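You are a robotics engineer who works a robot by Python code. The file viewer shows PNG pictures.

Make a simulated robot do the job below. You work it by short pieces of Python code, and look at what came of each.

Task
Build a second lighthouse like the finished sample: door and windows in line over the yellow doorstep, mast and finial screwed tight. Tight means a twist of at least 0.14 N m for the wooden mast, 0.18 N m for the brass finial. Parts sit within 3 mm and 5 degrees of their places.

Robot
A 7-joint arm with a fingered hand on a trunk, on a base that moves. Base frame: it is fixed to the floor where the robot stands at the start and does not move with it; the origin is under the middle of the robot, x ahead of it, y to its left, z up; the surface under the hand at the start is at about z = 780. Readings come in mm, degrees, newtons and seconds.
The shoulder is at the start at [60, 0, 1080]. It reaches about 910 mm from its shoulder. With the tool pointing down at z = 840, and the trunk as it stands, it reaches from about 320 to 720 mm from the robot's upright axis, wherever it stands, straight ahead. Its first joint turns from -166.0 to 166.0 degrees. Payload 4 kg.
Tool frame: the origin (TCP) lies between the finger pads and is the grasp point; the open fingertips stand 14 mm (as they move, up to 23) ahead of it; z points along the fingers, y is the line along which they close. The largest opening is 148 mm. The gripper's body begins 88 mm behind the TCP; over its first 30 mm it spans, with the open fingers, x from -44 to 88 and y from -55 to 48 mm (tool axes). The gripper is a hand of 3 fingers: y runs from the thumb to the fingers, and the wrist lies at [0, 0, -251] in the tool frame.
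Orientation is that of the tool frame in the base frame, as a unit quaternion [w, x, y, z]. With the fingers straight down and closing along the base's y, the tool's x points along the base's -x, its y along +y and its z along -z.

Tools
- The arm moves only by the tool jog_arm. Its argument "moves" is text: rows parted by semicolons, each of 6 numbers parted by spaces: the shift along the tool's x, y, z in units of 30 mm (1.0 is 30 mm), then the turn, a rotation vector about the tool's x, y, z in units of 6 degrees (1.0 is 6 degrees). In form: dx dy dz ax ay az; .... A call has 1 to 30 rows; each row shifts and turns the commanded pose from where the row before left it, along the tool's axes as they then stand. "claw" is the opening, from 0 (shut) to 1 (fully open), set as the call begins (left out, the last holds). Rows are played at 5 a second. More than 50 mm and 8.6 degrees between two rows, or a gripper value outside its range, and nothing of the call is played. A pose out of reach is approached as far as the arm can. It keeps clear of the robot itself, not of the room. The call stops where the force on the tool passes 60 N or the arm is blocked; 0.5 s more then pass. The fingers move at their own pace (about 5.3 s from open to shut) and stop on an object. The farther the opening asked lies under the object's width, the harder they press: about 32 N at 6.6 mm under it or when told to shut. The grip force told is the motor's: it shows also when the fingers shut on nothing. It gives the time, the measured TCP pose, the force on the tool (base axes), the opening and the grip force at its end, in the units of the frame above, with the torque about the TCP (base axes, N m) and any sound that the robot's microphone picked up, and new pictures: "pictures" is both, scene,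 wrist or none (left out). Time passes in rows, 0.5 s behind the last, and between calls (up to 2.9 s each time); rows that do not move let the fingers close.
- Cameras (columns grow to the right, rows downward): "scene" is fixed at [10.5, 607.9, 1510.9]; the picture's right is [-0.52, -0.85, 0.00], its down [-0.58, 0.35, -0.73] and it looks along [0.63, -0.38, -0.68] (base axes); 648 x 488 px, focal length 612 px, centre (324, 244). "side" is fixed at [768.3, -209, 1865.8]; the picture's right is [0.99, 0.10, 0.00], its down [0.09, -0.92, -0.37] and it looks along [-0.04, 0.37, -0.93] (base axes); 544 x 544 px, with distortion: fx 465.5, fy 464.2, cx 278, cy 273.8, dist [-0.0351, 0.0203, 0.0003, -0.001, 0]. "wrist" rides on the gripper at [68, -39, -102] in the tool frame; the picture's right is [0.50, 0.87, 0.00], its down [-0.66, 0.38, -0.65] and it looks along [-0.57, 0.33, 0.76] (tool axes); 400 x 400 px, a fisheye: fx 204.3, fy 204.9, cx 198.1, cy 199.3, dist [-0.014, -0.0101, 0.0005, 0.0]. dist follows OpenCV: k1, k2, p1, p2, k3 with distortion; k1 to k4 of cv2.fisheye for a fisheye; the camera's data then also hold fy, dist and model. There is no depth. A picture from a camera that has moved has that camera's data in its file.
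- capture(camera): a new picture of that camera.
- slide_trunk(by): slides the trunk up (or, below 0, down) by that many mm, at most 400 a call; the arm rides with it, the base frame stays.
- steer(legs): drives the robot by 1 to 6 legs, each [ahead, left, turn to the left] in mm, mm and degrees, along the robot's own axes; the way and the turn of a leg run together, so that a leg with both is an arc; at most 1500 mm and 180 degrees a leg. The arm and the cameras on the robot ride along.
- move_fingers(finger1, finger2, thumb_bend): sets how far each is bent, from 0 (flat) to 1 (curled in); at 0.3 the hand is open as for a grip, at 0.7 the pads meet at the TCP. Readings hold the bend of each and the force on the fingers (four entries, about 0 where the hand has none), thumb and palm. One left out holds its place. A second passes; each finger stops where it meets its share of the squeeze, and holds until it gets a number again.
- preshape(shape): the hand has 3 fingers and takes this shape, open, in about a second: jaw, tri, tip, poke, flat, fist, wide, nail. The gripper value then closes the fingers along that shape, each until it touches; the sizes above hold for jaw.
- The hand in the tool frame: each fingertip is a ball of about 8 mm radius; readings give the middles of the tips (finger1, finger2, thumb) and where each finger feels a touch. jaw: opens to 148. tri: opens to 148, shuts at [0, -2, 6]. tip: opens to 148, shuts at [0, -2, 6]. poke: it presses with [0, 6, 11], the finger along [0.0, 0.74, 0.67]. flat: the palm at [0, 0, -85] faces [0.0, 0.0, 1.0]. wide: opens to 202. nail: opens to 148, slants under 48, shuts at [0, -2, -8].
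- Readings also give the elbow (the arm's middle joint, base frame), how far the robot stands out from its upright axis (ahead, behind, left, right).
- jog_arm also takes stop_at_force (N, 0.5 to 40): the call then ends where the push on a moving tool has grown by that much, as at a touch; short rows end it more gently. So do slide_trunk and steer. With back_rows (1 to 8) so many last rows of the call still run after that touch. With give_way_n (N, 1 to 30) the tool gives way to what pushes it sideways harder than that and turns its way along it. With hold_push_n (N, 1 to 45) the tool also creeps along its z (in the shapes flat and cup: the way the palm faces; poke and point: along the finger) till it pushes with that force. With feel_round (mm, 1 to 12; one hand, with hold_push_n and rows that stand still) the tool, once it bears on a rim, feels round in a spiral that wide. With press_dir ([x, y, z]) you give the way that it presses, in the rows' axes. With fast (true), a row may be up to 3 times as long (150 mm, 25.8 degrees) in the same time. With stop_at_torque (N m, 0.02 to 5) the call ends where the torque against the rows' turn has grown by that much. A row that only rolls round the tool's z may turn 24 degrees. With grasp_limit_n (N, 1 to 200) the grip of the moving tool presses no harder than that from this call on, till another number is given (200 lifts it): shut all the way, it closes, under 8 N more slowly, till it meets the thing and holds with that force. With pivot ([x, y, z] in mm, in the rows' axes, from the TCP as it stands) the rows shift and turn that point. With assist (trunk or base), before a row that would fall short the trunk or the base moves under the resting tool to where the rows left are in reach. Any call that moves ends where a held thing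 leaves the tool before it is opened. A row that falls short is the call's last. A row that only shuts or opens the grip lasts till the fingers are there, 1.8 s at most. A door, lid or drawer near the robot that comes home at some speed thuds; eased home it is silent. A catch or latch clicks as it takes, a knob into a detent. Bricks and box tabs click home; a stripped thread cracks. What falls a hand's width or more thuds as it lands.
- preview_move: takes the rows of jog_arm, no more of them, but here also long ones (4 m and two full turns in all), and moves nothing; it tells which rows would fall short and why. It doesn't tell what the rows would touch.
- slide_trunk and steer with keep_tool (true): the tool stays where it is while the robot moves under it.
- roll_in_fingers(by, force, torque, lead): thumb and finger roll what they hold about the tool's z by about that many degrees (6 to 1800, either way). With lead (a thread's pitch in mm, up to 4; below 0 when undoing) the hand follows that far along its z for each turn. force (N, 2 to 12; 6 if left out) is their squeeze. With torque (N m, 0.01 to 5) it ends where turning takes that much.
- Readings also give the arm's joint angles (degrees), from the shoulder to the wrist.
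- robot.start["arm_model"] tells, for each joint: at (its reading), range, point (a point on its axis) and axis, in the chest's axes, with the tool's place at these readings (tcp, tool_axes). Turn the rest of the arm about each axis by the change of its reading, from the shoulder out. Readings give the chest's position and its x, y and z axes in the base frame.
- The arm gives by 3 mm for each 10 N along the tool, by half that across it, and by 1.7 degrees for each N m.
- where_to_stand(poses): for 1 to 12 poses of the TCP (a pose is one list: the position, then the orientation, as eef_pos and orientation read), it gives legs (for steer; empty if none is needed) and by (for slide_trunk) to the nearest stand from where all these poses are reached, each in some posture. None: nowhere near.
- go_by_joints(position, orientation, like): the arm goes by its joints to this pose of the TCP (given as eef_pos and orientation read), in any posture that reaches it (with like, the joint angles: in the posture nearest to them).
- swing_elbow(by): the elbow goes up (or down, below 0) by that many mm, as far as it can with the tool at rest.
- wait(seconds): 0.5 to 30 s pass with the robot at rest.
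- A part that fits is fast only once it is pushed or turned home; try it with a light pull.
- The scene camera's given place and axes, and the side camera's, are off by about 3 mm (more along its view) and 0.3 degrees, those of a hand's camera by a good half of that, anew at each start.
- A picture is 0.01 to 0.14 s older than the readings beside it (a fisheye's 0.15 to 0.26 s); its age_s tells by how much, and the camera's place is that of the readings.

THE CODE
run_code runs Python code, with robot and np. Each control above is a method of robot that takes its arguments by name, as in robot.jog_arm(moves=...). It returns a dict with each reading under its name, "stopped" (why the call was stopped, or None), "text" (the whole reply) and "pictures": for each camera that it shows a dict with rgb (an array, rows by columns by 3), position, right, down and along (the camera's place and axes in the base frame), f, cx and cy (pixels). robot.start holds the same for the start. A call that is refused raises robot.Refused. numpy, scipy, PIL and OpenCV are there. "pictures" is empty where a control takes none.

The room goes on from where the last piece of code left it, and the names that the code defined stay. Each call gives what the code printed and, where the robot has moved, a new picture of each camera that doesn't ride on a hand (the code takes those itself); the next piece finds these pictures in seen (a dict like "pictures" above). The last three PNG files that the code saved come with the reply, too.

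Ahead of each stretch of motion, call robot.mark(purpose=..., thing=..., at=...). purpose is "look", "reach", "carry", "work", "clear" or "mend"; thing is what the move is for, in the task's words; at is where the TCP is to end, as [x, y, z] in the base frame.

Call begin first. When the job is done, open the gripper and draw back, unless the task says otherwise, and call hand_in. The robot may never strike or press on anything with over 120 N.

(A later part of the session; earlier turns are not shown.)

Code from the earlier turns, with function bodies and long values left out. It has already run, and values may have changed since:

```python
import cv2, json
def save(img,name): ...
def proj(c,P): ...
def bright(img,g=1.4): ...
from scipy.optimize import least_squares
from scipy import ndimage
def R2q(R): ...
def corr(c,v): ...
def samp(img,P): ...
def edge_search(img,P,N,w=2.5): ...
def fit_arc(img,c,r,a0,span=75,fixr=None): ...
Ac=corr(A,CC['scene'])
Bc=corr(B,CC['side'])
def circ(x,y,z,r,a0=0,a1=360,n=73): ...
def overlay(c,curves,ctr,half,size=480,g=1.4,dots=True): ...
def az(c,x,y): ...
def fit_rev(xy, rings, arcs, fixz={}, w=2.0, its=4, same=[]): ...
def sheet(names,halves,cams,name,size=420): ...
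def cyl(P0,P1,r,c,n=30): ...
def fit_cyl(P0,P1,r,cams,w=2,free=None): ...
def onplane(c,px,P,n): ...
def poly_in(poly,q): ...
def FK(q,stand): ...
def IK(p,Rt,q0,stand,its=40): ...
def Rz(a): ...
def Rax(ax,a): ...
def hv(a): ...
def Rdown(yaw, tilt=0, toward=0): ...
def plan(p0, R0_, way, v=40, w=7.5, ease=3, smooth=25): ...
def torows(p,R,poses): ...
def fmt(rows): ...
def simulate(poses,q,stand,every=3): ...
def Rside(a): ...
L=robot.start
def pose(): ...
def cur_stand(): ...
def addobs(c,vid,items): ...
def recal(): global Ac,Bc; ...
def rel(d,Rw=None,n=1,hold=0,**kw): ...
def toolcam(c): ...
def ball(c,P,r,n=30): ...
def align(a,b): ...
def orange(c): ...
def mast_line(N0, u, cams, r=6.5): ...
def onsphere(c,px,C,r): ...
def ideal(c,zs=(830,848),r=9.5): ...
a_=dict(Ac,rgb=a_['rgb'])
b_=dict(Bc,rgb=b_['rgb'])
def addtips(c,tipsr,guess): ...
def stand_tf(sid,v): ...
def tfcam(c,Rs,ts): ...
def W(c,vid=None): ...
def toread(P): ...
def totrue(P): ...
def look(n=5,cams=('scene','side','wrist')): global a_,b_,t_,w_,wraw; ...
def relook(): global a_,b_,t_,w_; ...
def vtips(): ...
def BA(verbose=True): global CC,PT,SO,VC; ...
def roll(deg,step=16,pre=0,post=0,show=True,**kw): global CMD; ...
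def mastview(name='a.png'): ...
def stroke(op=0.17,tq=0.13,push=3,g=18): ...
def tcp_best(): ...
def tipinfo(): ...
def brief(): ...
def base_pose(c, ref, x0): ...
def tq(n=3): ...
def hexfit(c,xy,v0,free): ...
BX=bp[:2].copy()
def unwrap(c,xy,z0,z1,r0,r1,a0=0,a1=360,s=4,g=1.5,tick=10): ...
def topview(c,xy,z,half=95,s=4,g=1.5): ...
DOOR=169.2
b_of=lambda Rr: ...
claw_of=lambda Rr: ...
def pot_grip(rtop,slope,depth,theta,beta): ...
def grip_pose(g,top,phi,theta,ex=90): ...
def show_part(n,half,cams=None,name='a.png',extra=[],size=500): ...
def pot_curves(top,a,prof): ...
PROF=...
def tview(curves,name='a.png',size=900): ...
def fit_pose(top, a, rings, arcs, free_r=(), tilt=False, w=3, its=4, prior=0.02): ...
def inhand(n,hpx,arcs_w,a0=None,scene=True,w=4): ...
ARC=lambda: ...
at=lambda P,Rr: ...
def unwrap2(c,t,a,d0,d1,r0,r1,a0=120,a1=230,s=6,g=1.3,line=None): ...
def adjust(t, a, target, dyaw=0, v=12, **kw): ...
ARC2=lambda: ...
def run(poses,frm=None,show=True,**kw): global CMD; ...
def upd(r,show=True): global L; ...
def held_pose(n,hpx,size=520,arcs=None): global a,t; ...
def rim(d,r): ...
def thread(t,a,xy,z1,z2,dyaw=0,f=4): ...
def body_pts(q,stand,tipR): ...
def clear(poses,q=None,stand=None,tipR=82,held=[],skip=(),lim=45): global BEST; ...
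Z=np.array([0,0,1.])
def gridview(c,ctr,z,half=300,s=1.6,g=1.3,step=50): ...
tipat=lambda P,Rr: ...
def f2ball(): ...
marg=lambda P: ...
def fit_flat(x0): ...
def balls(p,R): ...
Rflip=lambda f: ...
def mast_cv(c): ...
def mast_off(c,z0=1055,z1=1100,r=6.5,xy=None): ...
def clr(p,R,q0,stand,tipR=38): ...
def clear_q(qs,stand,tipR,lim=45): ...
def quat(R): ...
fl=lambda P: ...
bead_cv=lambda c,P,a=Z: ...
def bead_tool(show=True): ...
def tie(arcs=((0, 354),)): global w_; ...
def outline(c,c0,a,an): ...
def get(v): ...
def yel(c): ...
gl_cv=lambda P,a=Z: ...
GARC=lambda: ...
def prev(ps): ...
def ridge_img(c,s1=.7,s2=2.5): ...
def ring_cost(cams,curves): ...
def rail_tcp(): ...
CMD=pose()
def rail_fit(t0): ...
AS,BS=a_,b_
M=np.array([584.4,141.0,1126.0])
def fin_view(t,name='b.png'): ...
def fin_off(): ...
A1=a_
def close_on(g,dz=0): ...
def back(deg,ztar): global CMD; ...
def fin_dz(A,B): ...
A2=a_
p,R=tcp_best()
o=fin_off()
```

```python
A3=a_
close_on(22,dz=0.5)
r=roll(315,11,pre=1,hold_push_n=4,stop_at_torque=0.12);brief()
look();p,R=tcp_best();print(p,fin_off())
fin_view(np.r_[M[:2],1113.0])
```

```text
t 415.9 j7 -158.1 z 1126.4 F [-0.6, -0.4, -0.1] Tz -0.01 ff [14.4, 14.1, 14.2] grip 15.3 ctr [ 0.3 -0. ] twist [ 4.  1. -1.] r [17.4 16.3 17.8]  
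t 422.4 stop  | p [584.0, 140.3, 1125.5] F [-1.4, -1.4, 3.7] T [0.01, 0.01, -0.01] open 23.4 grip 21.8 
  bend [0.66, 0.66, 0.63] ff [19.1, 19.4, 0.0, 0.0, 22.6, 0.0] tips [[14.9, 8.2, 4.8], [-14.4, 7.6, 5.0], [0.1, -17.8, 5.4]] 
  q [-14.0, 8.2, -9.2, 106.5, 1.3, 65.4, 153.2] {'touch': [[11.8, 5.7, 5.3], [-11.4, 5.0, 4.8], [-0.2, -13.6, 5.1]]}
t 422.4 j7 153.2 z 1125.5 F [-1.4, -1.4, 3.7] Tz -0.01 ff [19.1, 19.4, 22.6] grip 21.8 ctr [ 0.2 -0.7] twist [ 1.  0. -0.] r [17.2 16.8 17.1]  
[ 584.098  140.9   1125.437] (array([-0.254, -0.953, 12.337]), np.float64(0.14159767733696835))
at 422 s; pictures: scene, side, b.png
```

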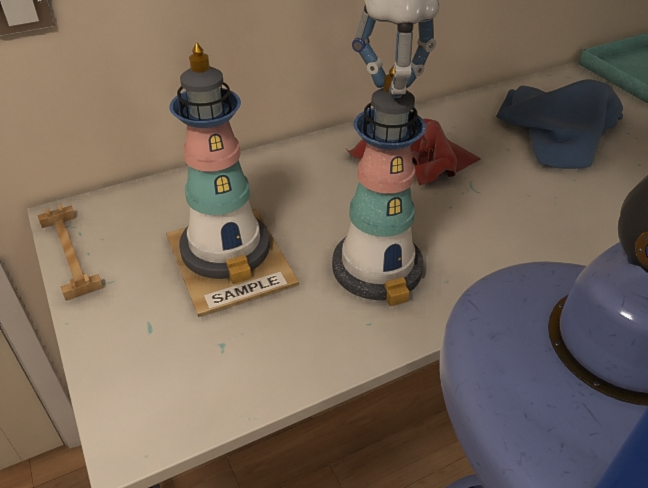

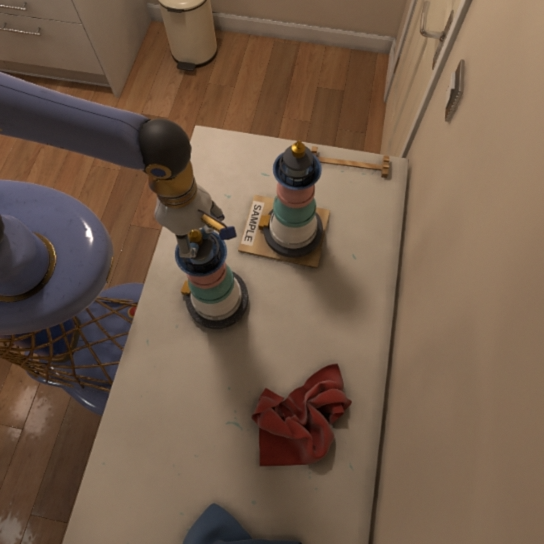

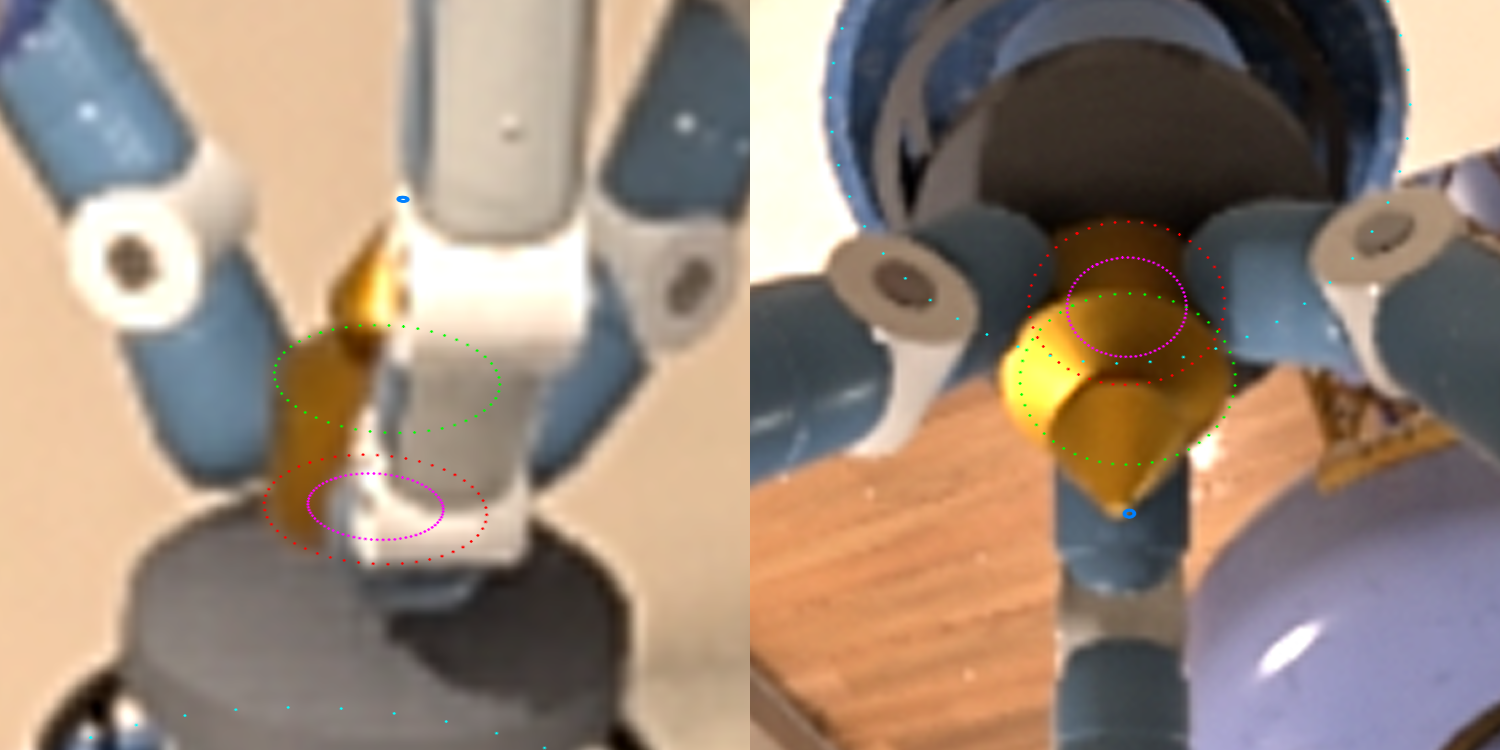

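```python
back(315,1127.0);look();p,R=tcp_best();o=fin_off();print(p,o,R@o[0],fin_dz(A3,a_))
fin_view(np.r_[M[:2],1112.6],'a.png')
save(np.hstack([overlay(a_,[],np.r_[M[:2],1115],40,700,g=1.9),overlay(a_,[],[750.7,341.9,1125],38,700,g=1.9)]),'c.png')
```

```text
t 426.8 j7 -158.5 z 1126.0 F [0.7, -0.4, 0.0] Tz 0.0 ff [0.0, 0.0, 0.0] grip 0.1 ctr [-0.  -0.3] twist [0. 1. 1.] r [22.8 22.9 22.6]  
[ 583.969  140.873 1125.589] (array([-0.548, -0.67 , 12.914]), np.float64(0.18078270033791635)) [  0.777   0.33  -12.916] [-1.039  0.061]
at 427 s; pictures: scene, side, a.png, c.png
```

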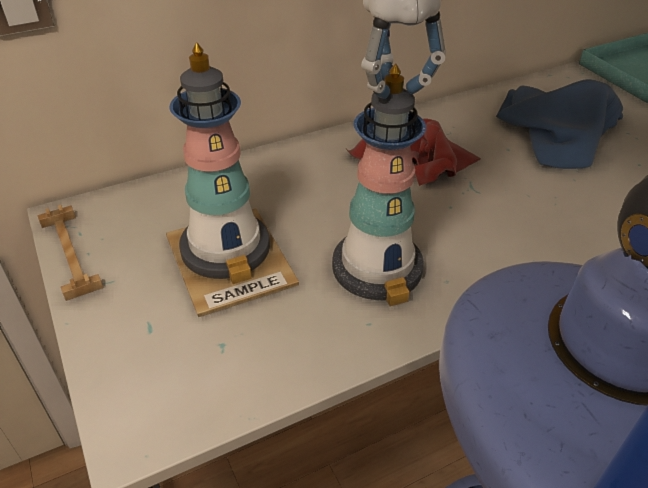

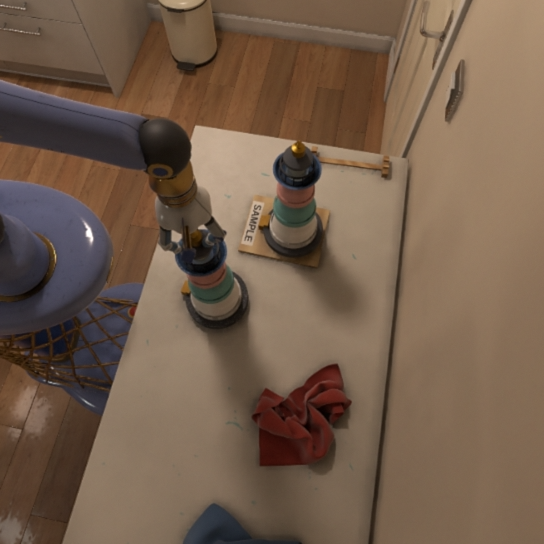

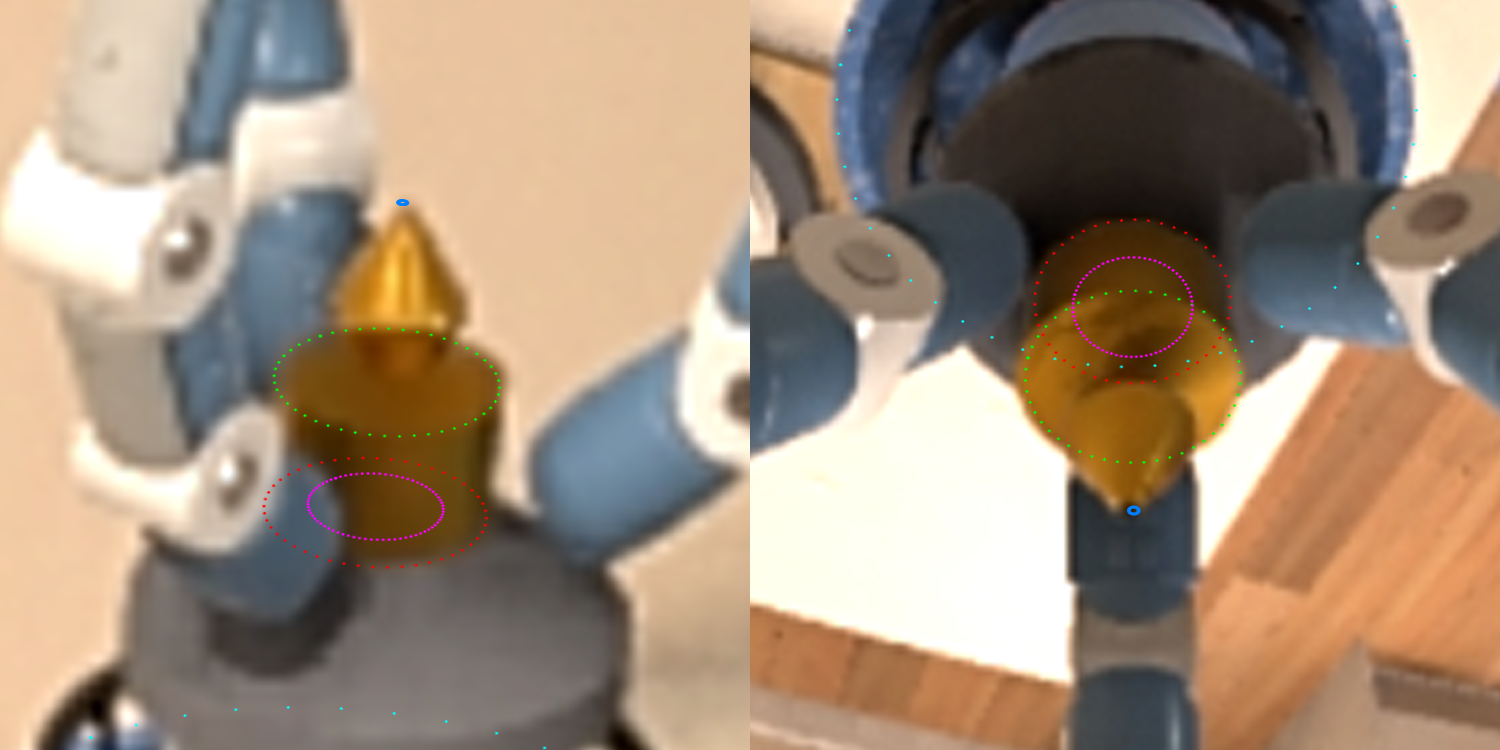

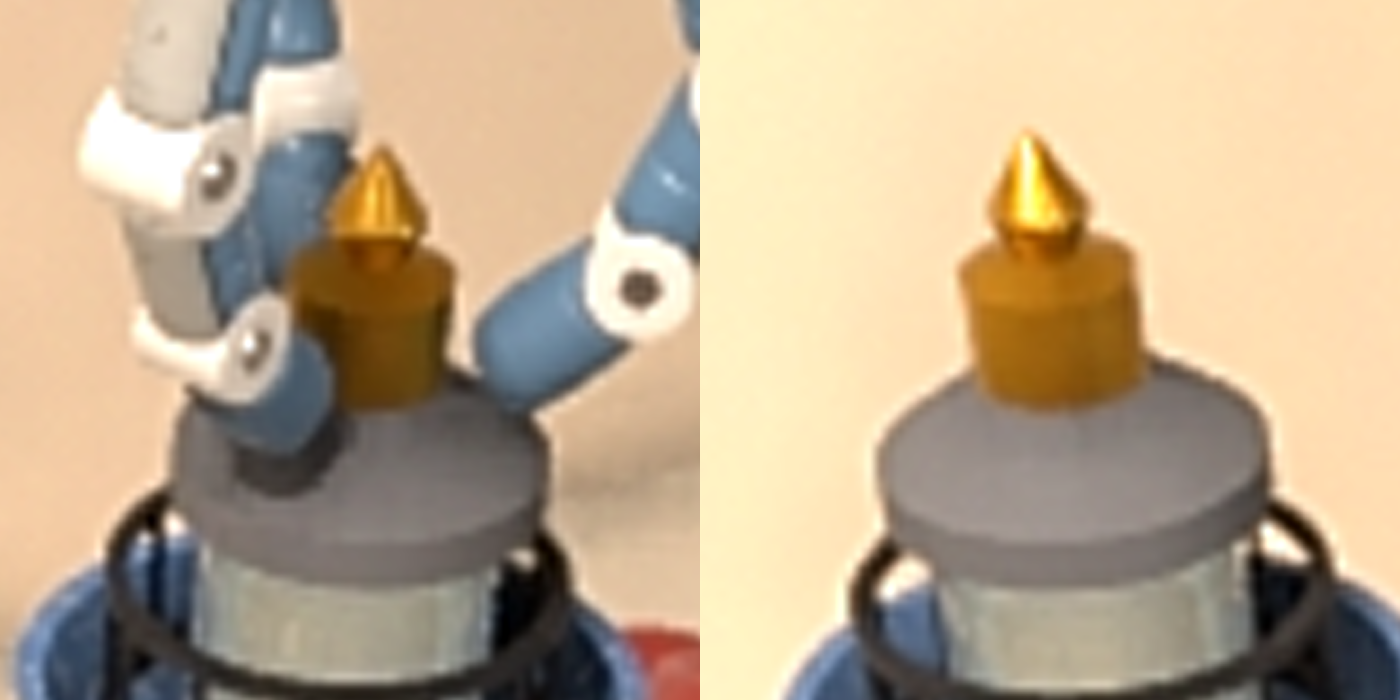

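```python
A4=a_
close_on(22,dz=-2)
r=roll(315,11,pre=1,hold_push_n=4,stop_at_torque=0.12);brief();print(r['stopped'])
look();p,R=tcp_best();print(p,fin_off())
fin_view(np.r_[M[:2],1112.3])
```

```text
t 427.9 j7 -158.2 z 1128.6 F [-0.8, -0.3, 1.5] Tz 0.0 ff [12.6, 11.4, 11.7] grip 16.4 ctr [0.3 0.3] twist [-1.  1. -1.] r [18.  17.7 17.3]  
t 433.9 stop stopped in row 26: the torque grew by the amount asked; the commanded  | p [583.8, 140.5, 1127.3] F [0.2, -0.2, 0.9] T [-0.01, -0.01, 0.09] open 21.7 grip 22.0 
  bend [0.65, 0.66, 0.64] ff [20.0, 20.6, 0.0, 0.0, 22.3, 0.1] tips [[14.3, 8.8, 5.0], [-14.2, 8.9, 5.5], [0.0, -17.0, 4.5]] 
  q [-10.8, 8.0, -5.6, 106.4, 0.5, 65.5, 101.5] {'touch': [[11.9, 5.4, 4.6], [-9.2, 5.5, 4.9], [0.4, -11.9, 5.2]]}
t 433.9 j7 101.5 z 1127.3 F [0.2, -0.2, 0.9] Tz 0.09 ff [20.0, 20.6, 22.3] grip 22.0 ctr [0.  0.2] twist [ 1. -1. -0.] r [16.6 16.7 17.2] stopped in row 26: the torque grew by the amount asked; the commanded pose is now the measured one 
stopped in row 26: the torque grew by the amount asked; the commanded pose is now the measured one
[ 584.231  140.468 1127.272] (array([-0.383, -0.104, 14.858]), np.float64(0.37043786823295544))
at 434 s; pictures: scene, side, b.png
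```

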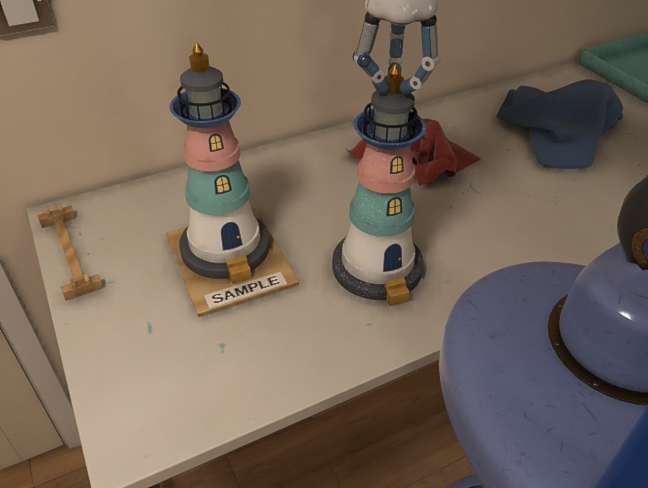

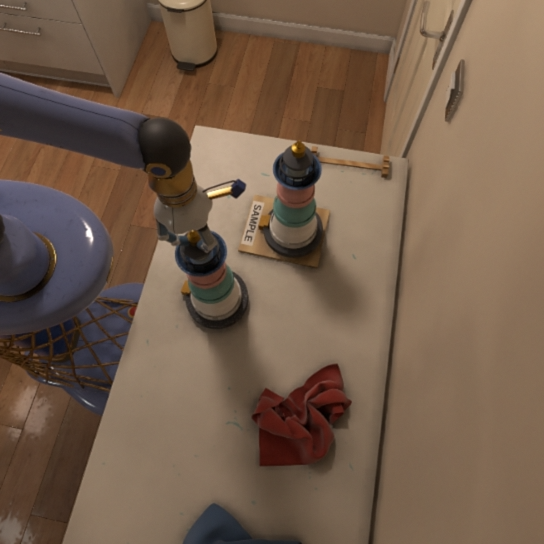

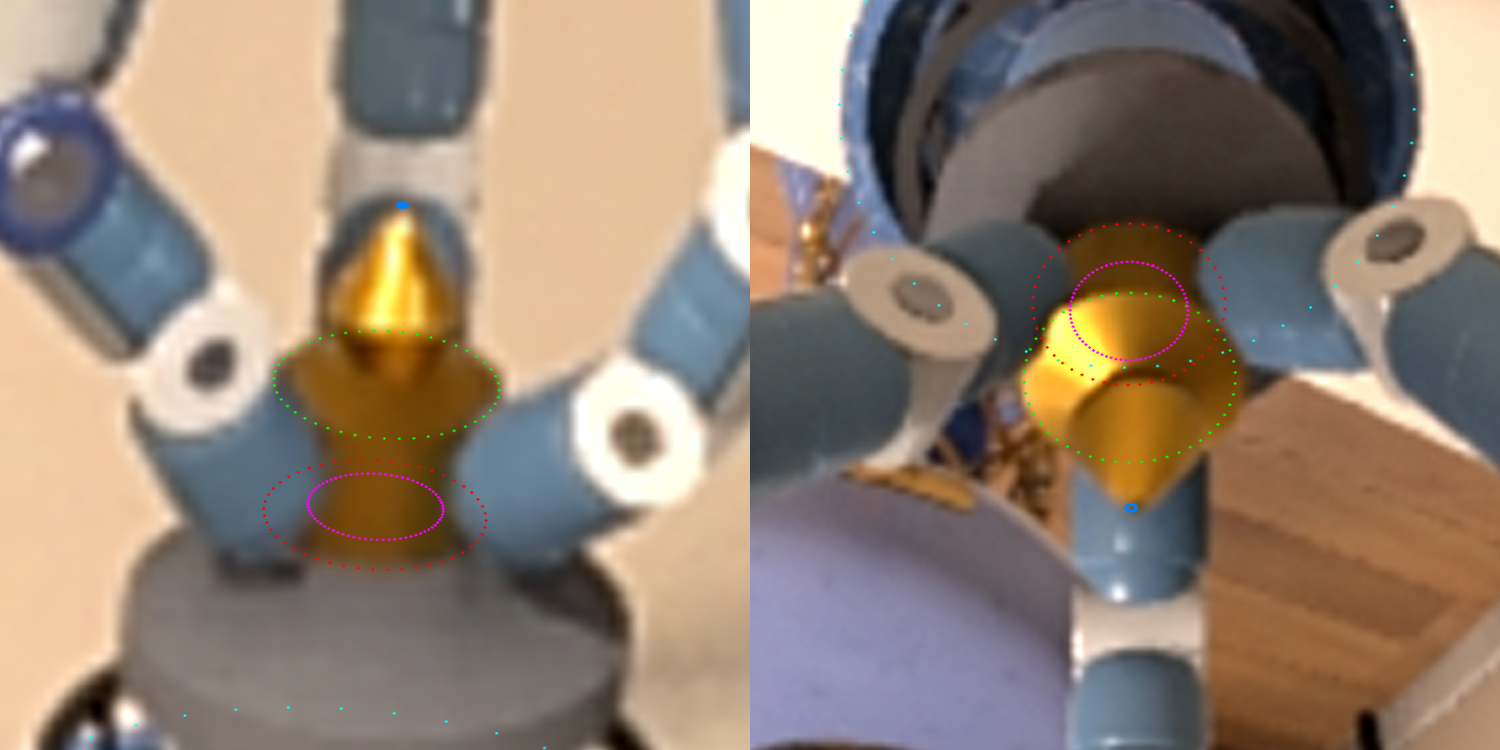

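```python
def tq(n=3):
    T=[L['torque'][2]]
    for i in range(n): upd(robot.wait(seconds=0.5),False);T.append(L['torque'][2])
    print('Tz',T,round(np.mean(T),3));brief();return np.mean(T)
r=roll(40,2.5,post=1,stop_at_torque=0.16,grasp_limit_n=24);brief();print(r['stopped'])
tq(3)
```

```text
t 440.4 stop  | p [583.7, 140.6, 1127.0] F [-2.7, -0.8, 2.4] T [0.0, 0.0, 0.19] open 22.6 grip 23.5 
  bend [0.65, 0.66, 0.64] ff [19.8, 24.0, 0.0, 0.0, 25.0, 0.0] tips [[14.3, 8.8, 5.0], [-14.6, 7.6, 4.4], [0.0, -17.0, 4.5]] 
  q [-13.8, 8.1, -8.6, 106.5, 0.7, 65.3, 141.2] {'touch': [[11.2, 5.1, 3.7], [-11.5, 5.8, 5.2], [0.3, -13.2, 3.7]]}
t 440.4 j7 141.2 z 1127.0 F [-2.7, -0.8, 2.4] Tz 0.19 ff [19.8, 24.0, 25.0] grip 23.5 ctr [-0.1 -0.2] twist [2. 2. 0.] r [17.  16.5 16.8]  
None
Tz [0.19, 0.24, 0.25, 0.26] 0.235
t 441.9 j7 141.2 z 1127.0 F [-2.7, -0.9, 1.8] Tz 0.26 ff [19.7, 23.9, 24.9] grip 23.9 ctr [-0.1 -0.2] twist [2. 2. 0.] r [17.  16.5 16.8]
at 442 s; pictures: scene, side
```

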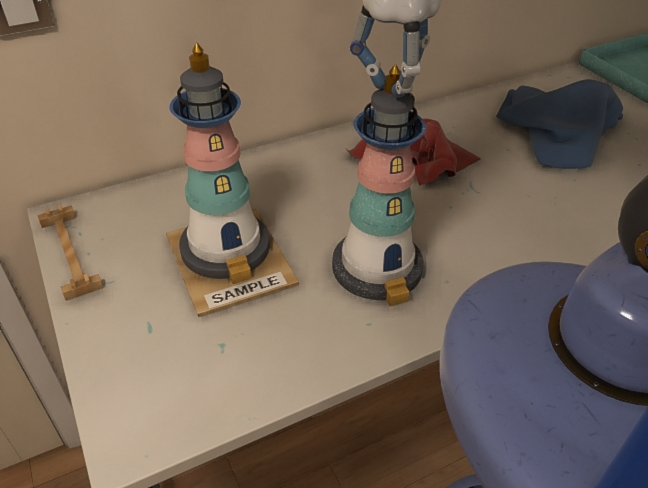

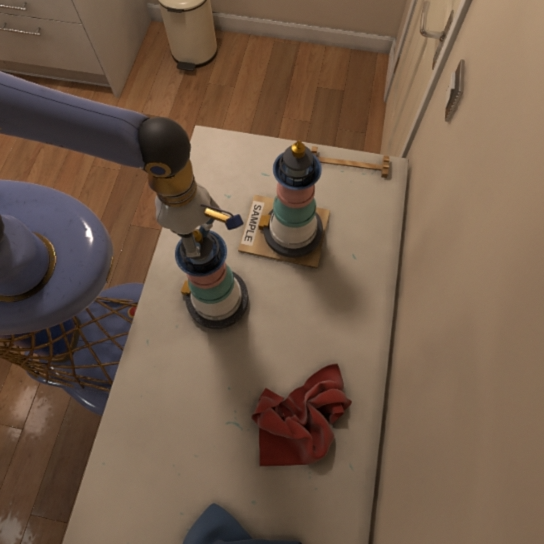

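```python
look()
def align_view(name='a.png'):
    u1=unwrap2(a_,np.r_[BX,1044],Z,10,58,28.7,37,line=DOOR);u3=unwrap2(a_,np.r_[BX,984],Z,15,65,35.5,44,line=DOOR);u4=unwrap2(a_,np.r_[BX,907],Z,25,90,45.8,56.4,line=DOOR)
    save(np.vstack([u1,u3,u4]),name)
align_view()
r=roll(8,2,post=1,stop_at_torque=0.1);tq(2);print(L.get('heard'))
```

```text
t 443.0 stop  | p [583.4, 140.8, 1127.0] F [-1.7, -0.5, 3.0] T [0.0, -0.01, 0.25] open 22.8 grip 24.4 
  bend [0.65, 0.66, 0.64] ff [19.7, 22.8, 0.0, 0.0, 25.6, 0.0] tips [[14.7, 7.9, 5.2], [-14.6, 7.6, 4.4], [0.0, -17.0, 4.5]] 
  q [-14.3, 8.0, -9.2, 106.6, 0.9, 65.3, 148.7] {'touch': [[12.0, 4.8, 5.1], [-11.3, 5.3, 4.5], [-0.2, -13.4, 4.8]]}
Tz [0.25, 0.27, 0.26] 0.26
t 444.1 j7 148.7 z 1127.0 F [-1.1, -0.9, 3.9] Tz 0.26 ff [19.8, 22.6, 25.6] grip 24.2 ctr [ 0.  -0.5] twist [-0.  1. -0.] r [16.9 16.7 16.5]  
None
at 444 s; pictures: scene, side, a.png
```

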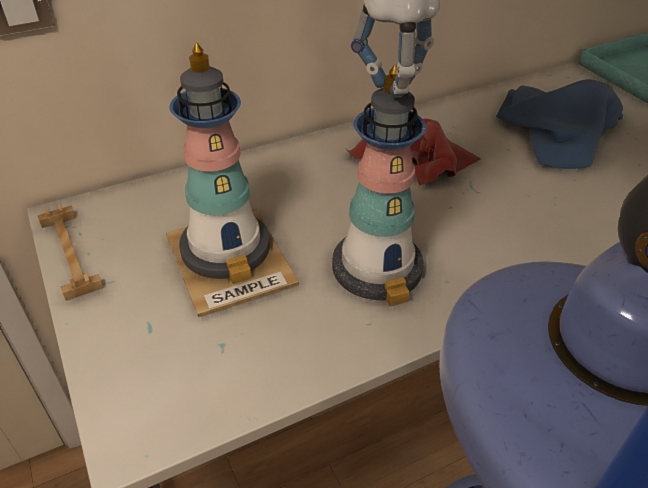

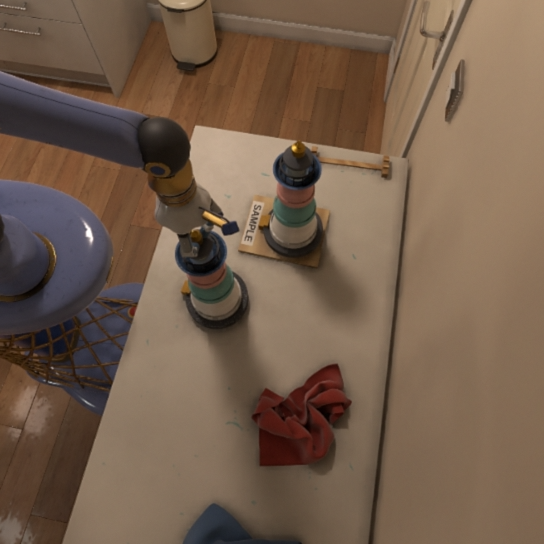

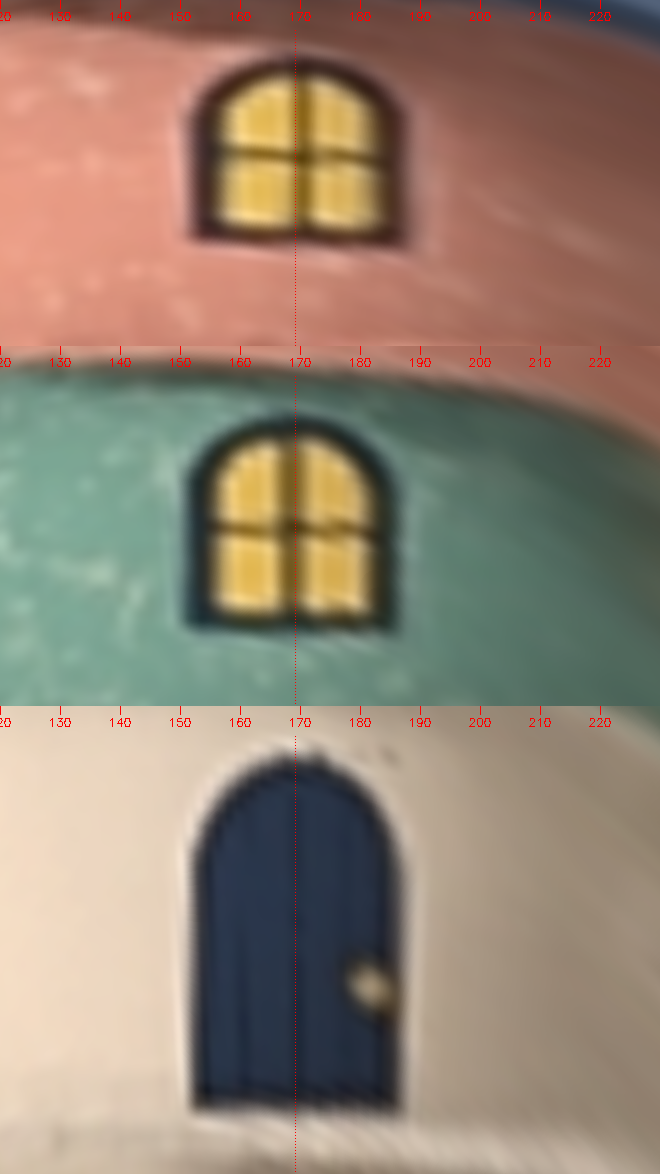

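```python
CMD=pose();p0,Rc0=CMD
ps=plan(p0,Rc0,[(p0+[0,0,70],Rc0),((490,-10,1225),Rc0)],v=28,ease=3,smooth=15);q=clear(ps[2:],tipR=40)
robot.mark(purpose='clear',thing='brass finial',at=fl(ps[-1][0]))
r=run([(p0,Rc0)]*4+ps,frm=CMD,claw=0.6)
look(9)
save(np.hstack([overlay(a_,[],[750.7,341.9,975],145,780,g=1.4),overlay(a_,[],np.r_[BX,965],145,780,g=1.4)]),'b.png')
align_view()
save(np.hstack([topview(c,BX,801.5,half=110,s=3) for c in(a_,b_)]),'c.png')
```

```text
rows 10 ikerr 0.0 qend [ -4.  -8. -21. 106.  -3.  81. 127.] qmin [-14.  -8. -21.  98.  -3.  72. 127.] qmax [ -4.   6.  -9. 106.   1.  81. 149.] {'mast/fing': (41, 0)}
t 449.1 stop  | p [489.0, -9.7, 1223.9] F [0.2, 0.5, -0.2] T [0.04, -0.02, -0.01] open 88.1 grip 0.1 
  bend [0.46, 0.46, 0.46] ff [0.0, 0.0, 0.1, 0.0, 0.0, 0.0] tips [[45.1, 26.1, 6.5], [-45.7, 26.2, 5.7], [-0.1, -51.7, 6.2]] 
  q [-3.0, -8.3, -20.6, 106.6, -3.2, 80.8, 127.6] {}
  err [-1.   0.3 -1.1] [ 0.002 -0.001 -0.512]
at 449 s; pictures: scene, side, b.png, a.png, c.png
```

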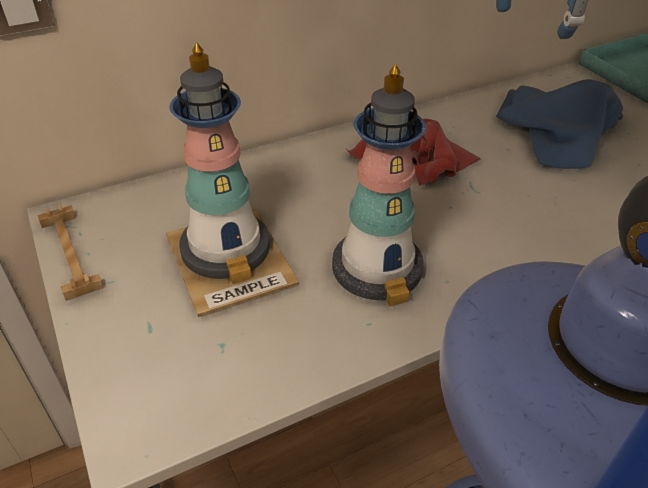

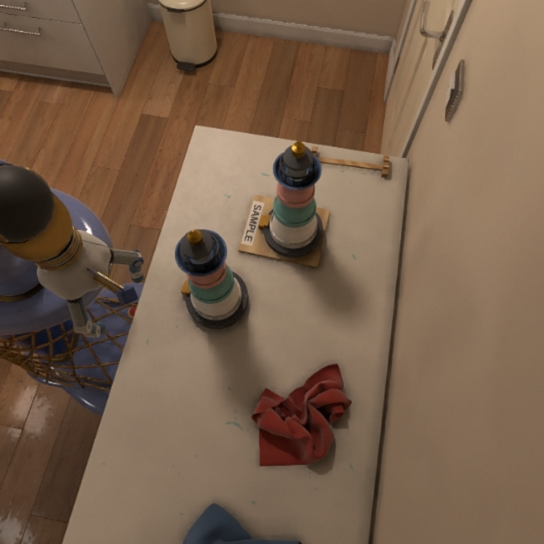

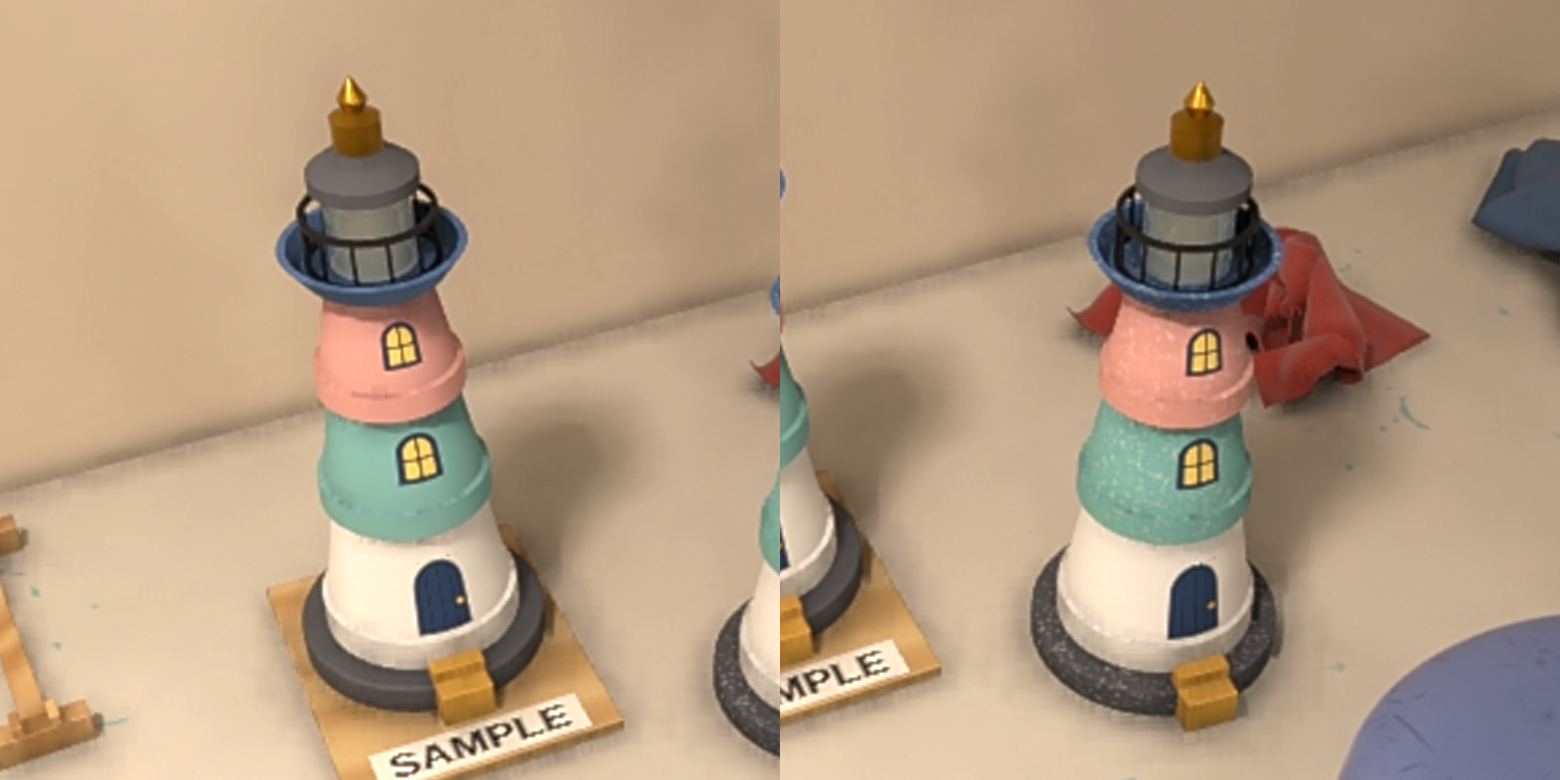

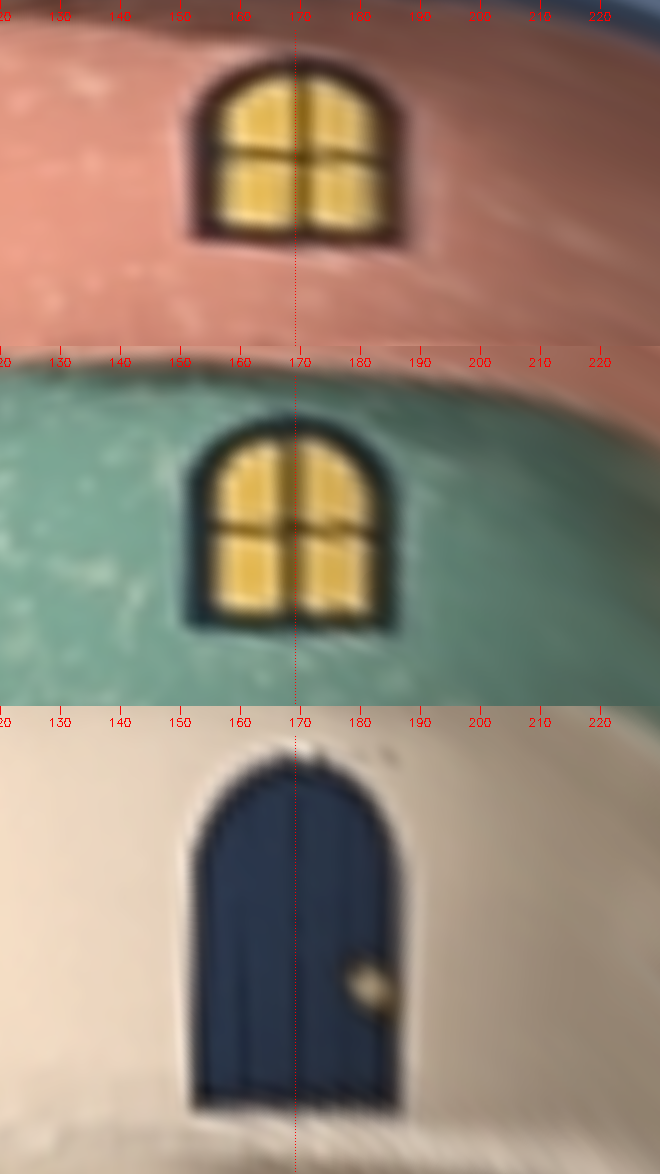

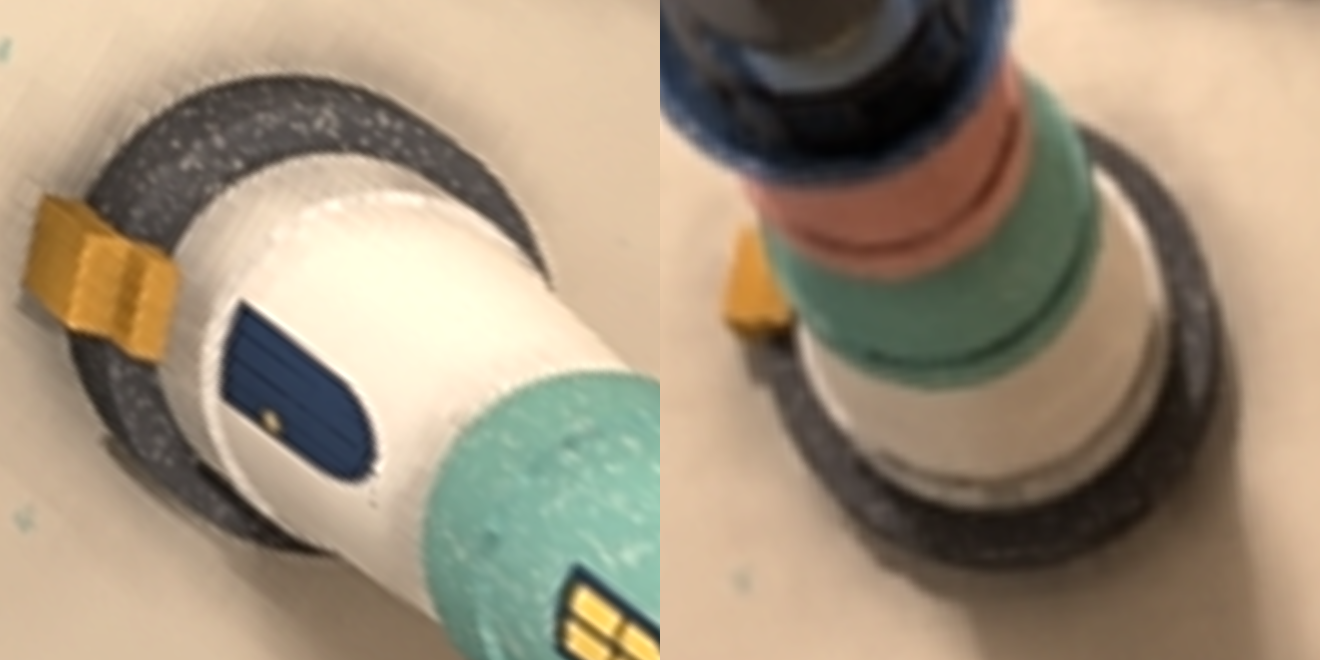

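```python
print('base',base_pose(a_,Ac,BX),base_pose(AS,Ac,BX))
ARCS={'white':(907,[(a_,3,-75,0),(a_,3,55,80),(b_,3,-80,80)]),'teal':(984,[(a_,3,-80,80),(b_,3,-80,80)]),'pink':(1044,[(a_,3,-80,80),(b_,3,-80,80)]),
 'saucer':(1043.7,[(a_,1,60,120),(a_,1,240,300),(a_,3,-40,40),(b_,1,-100,130)]),'roof':(1113.2,[(a_,2,-45,45),(a_,1,-60,60),(a_,1,95,125),(a_,1,235,262),(b_,1,130,230)])}
for n,(z,arcs) in ARCS.items():
    t1,a1,_,e1=fit_pose(np.r_[BX,z],Z,PROF[n],arcs,w=2);t2,a2,_,e2=fit_pose([750.7,341.9,z+9.7],Z,PROF[n],arcs,w=2)
    print(n,np.round(t1-np.r_[BX,z],1),round(e1,2),'| sample',np.round(t2-[750.7,341.9,z+9.7],1),round(e2,2))
def cvs(x,dz): return pot_curves(np.r_[x,1077.2+dz],Z,PROF['rail'][:1])+pot_curves(np.r_[x,1043.7+dz],Z,PROF['saucer'][1:2])+pot_curves(np.r_[x,1113.2+dz],Z,PROF['roof'][1:3])+pot_curves(np.r_[x,1112.3+dz],Z,PROF['fin'])
save(np.vstack([np.hstack([overlay(c,cvs(x,dz),np.r_[x,1095+dz],h,620,g=1.6) for x,dz in(([750.7,341.9],9.7),(BX,0))]) for c,h in((a_,50),(b_,32))]),'b.png')
g0=Bc['rgb'].mean(2);g1=b_['rgb'].mean(2);save(cv2.resize(bright(np.dstack([g0,g1,g1]),1.2),None,fx=1.7,fy=1.7),'c.png')
```

```text
base (array([584.186, 141.685,  -7.456]), np.float64(1.7455667547932723)) (array([584.154, 141.554,  -7.416]), np.float64(1.760491256533397))
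white [ 0.  -0.2 -0.7] 0.15 | sample [1.  0.1 0. ] 0.24
teal [-0.3  0.6  0.1] 0.17 | sample [0.2 0.3 1. ] 0.29
pink [-1.3 -0.2  0.3] 0.25 | sample [0.5 0.1 1.1] 0.2
saucer [0.3 0.4 0.4] 0.29 | sample [0.4 0.1 1. ] 0.23
roof [-1.1 -0.9 -0.4] 0.24 | sample [ 0.6 -0.2  0.6] 0.29
at 449 s; pictures: b.png, c.png
```

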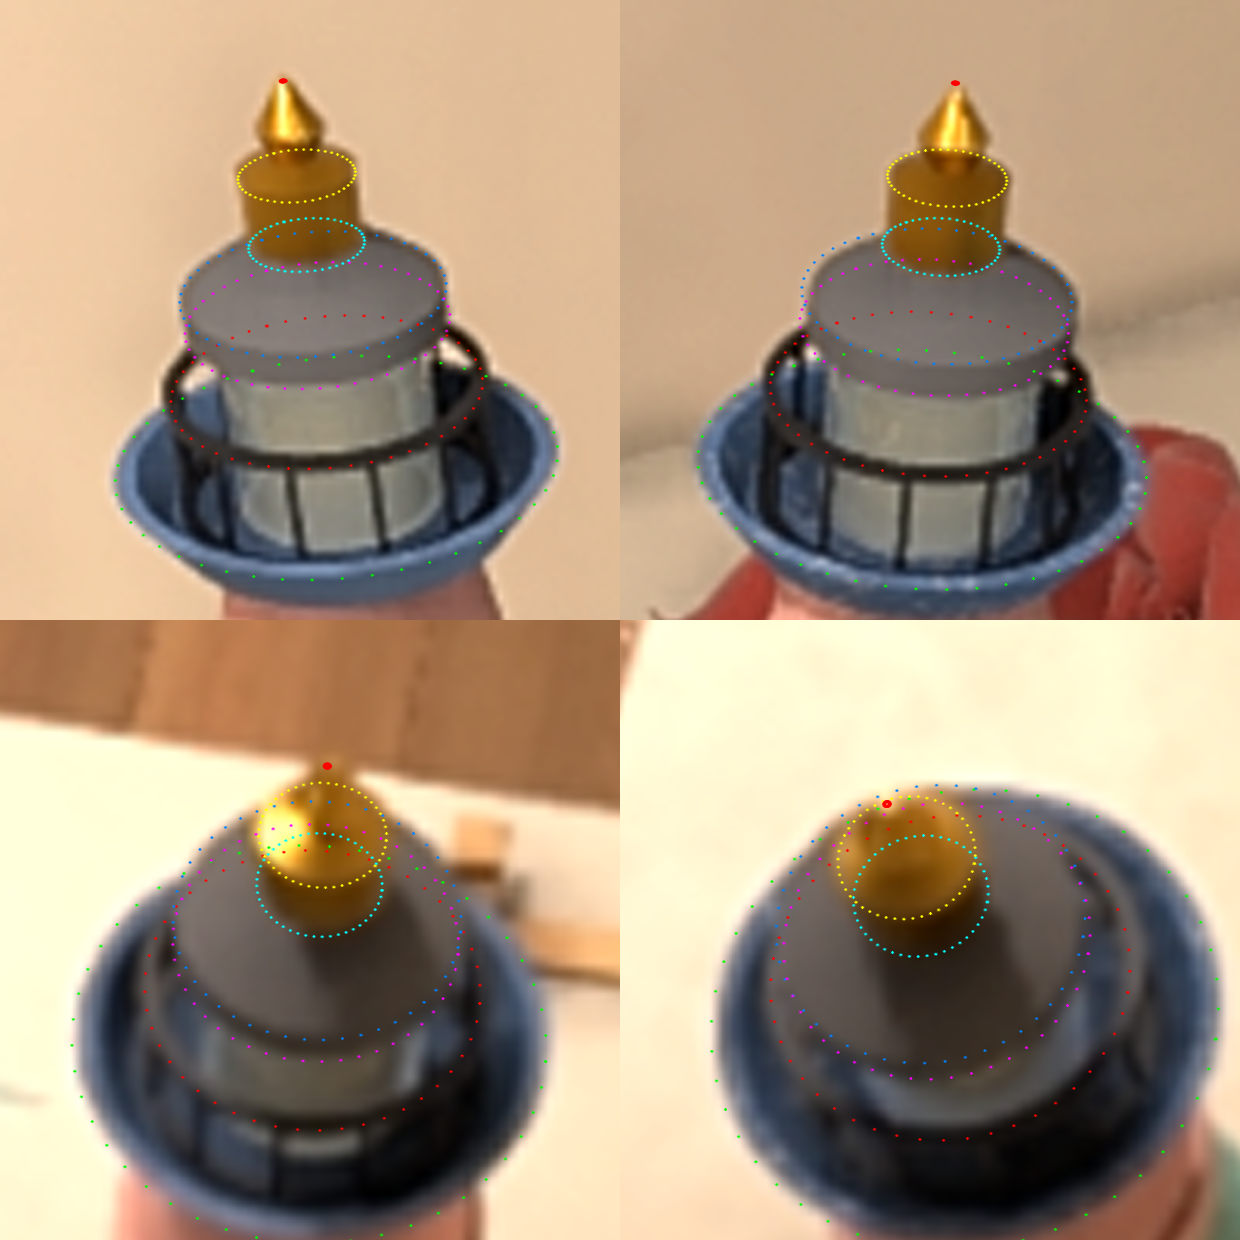

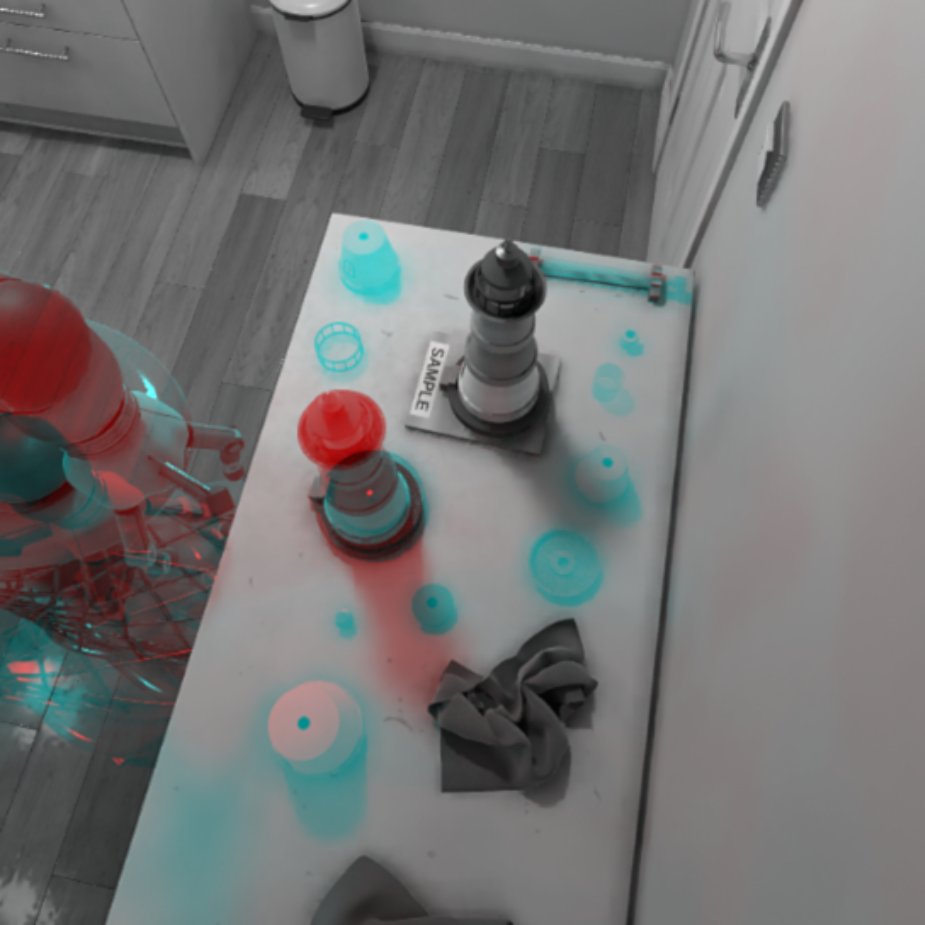

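Request:
hand_in()

```text
Handed in.
```

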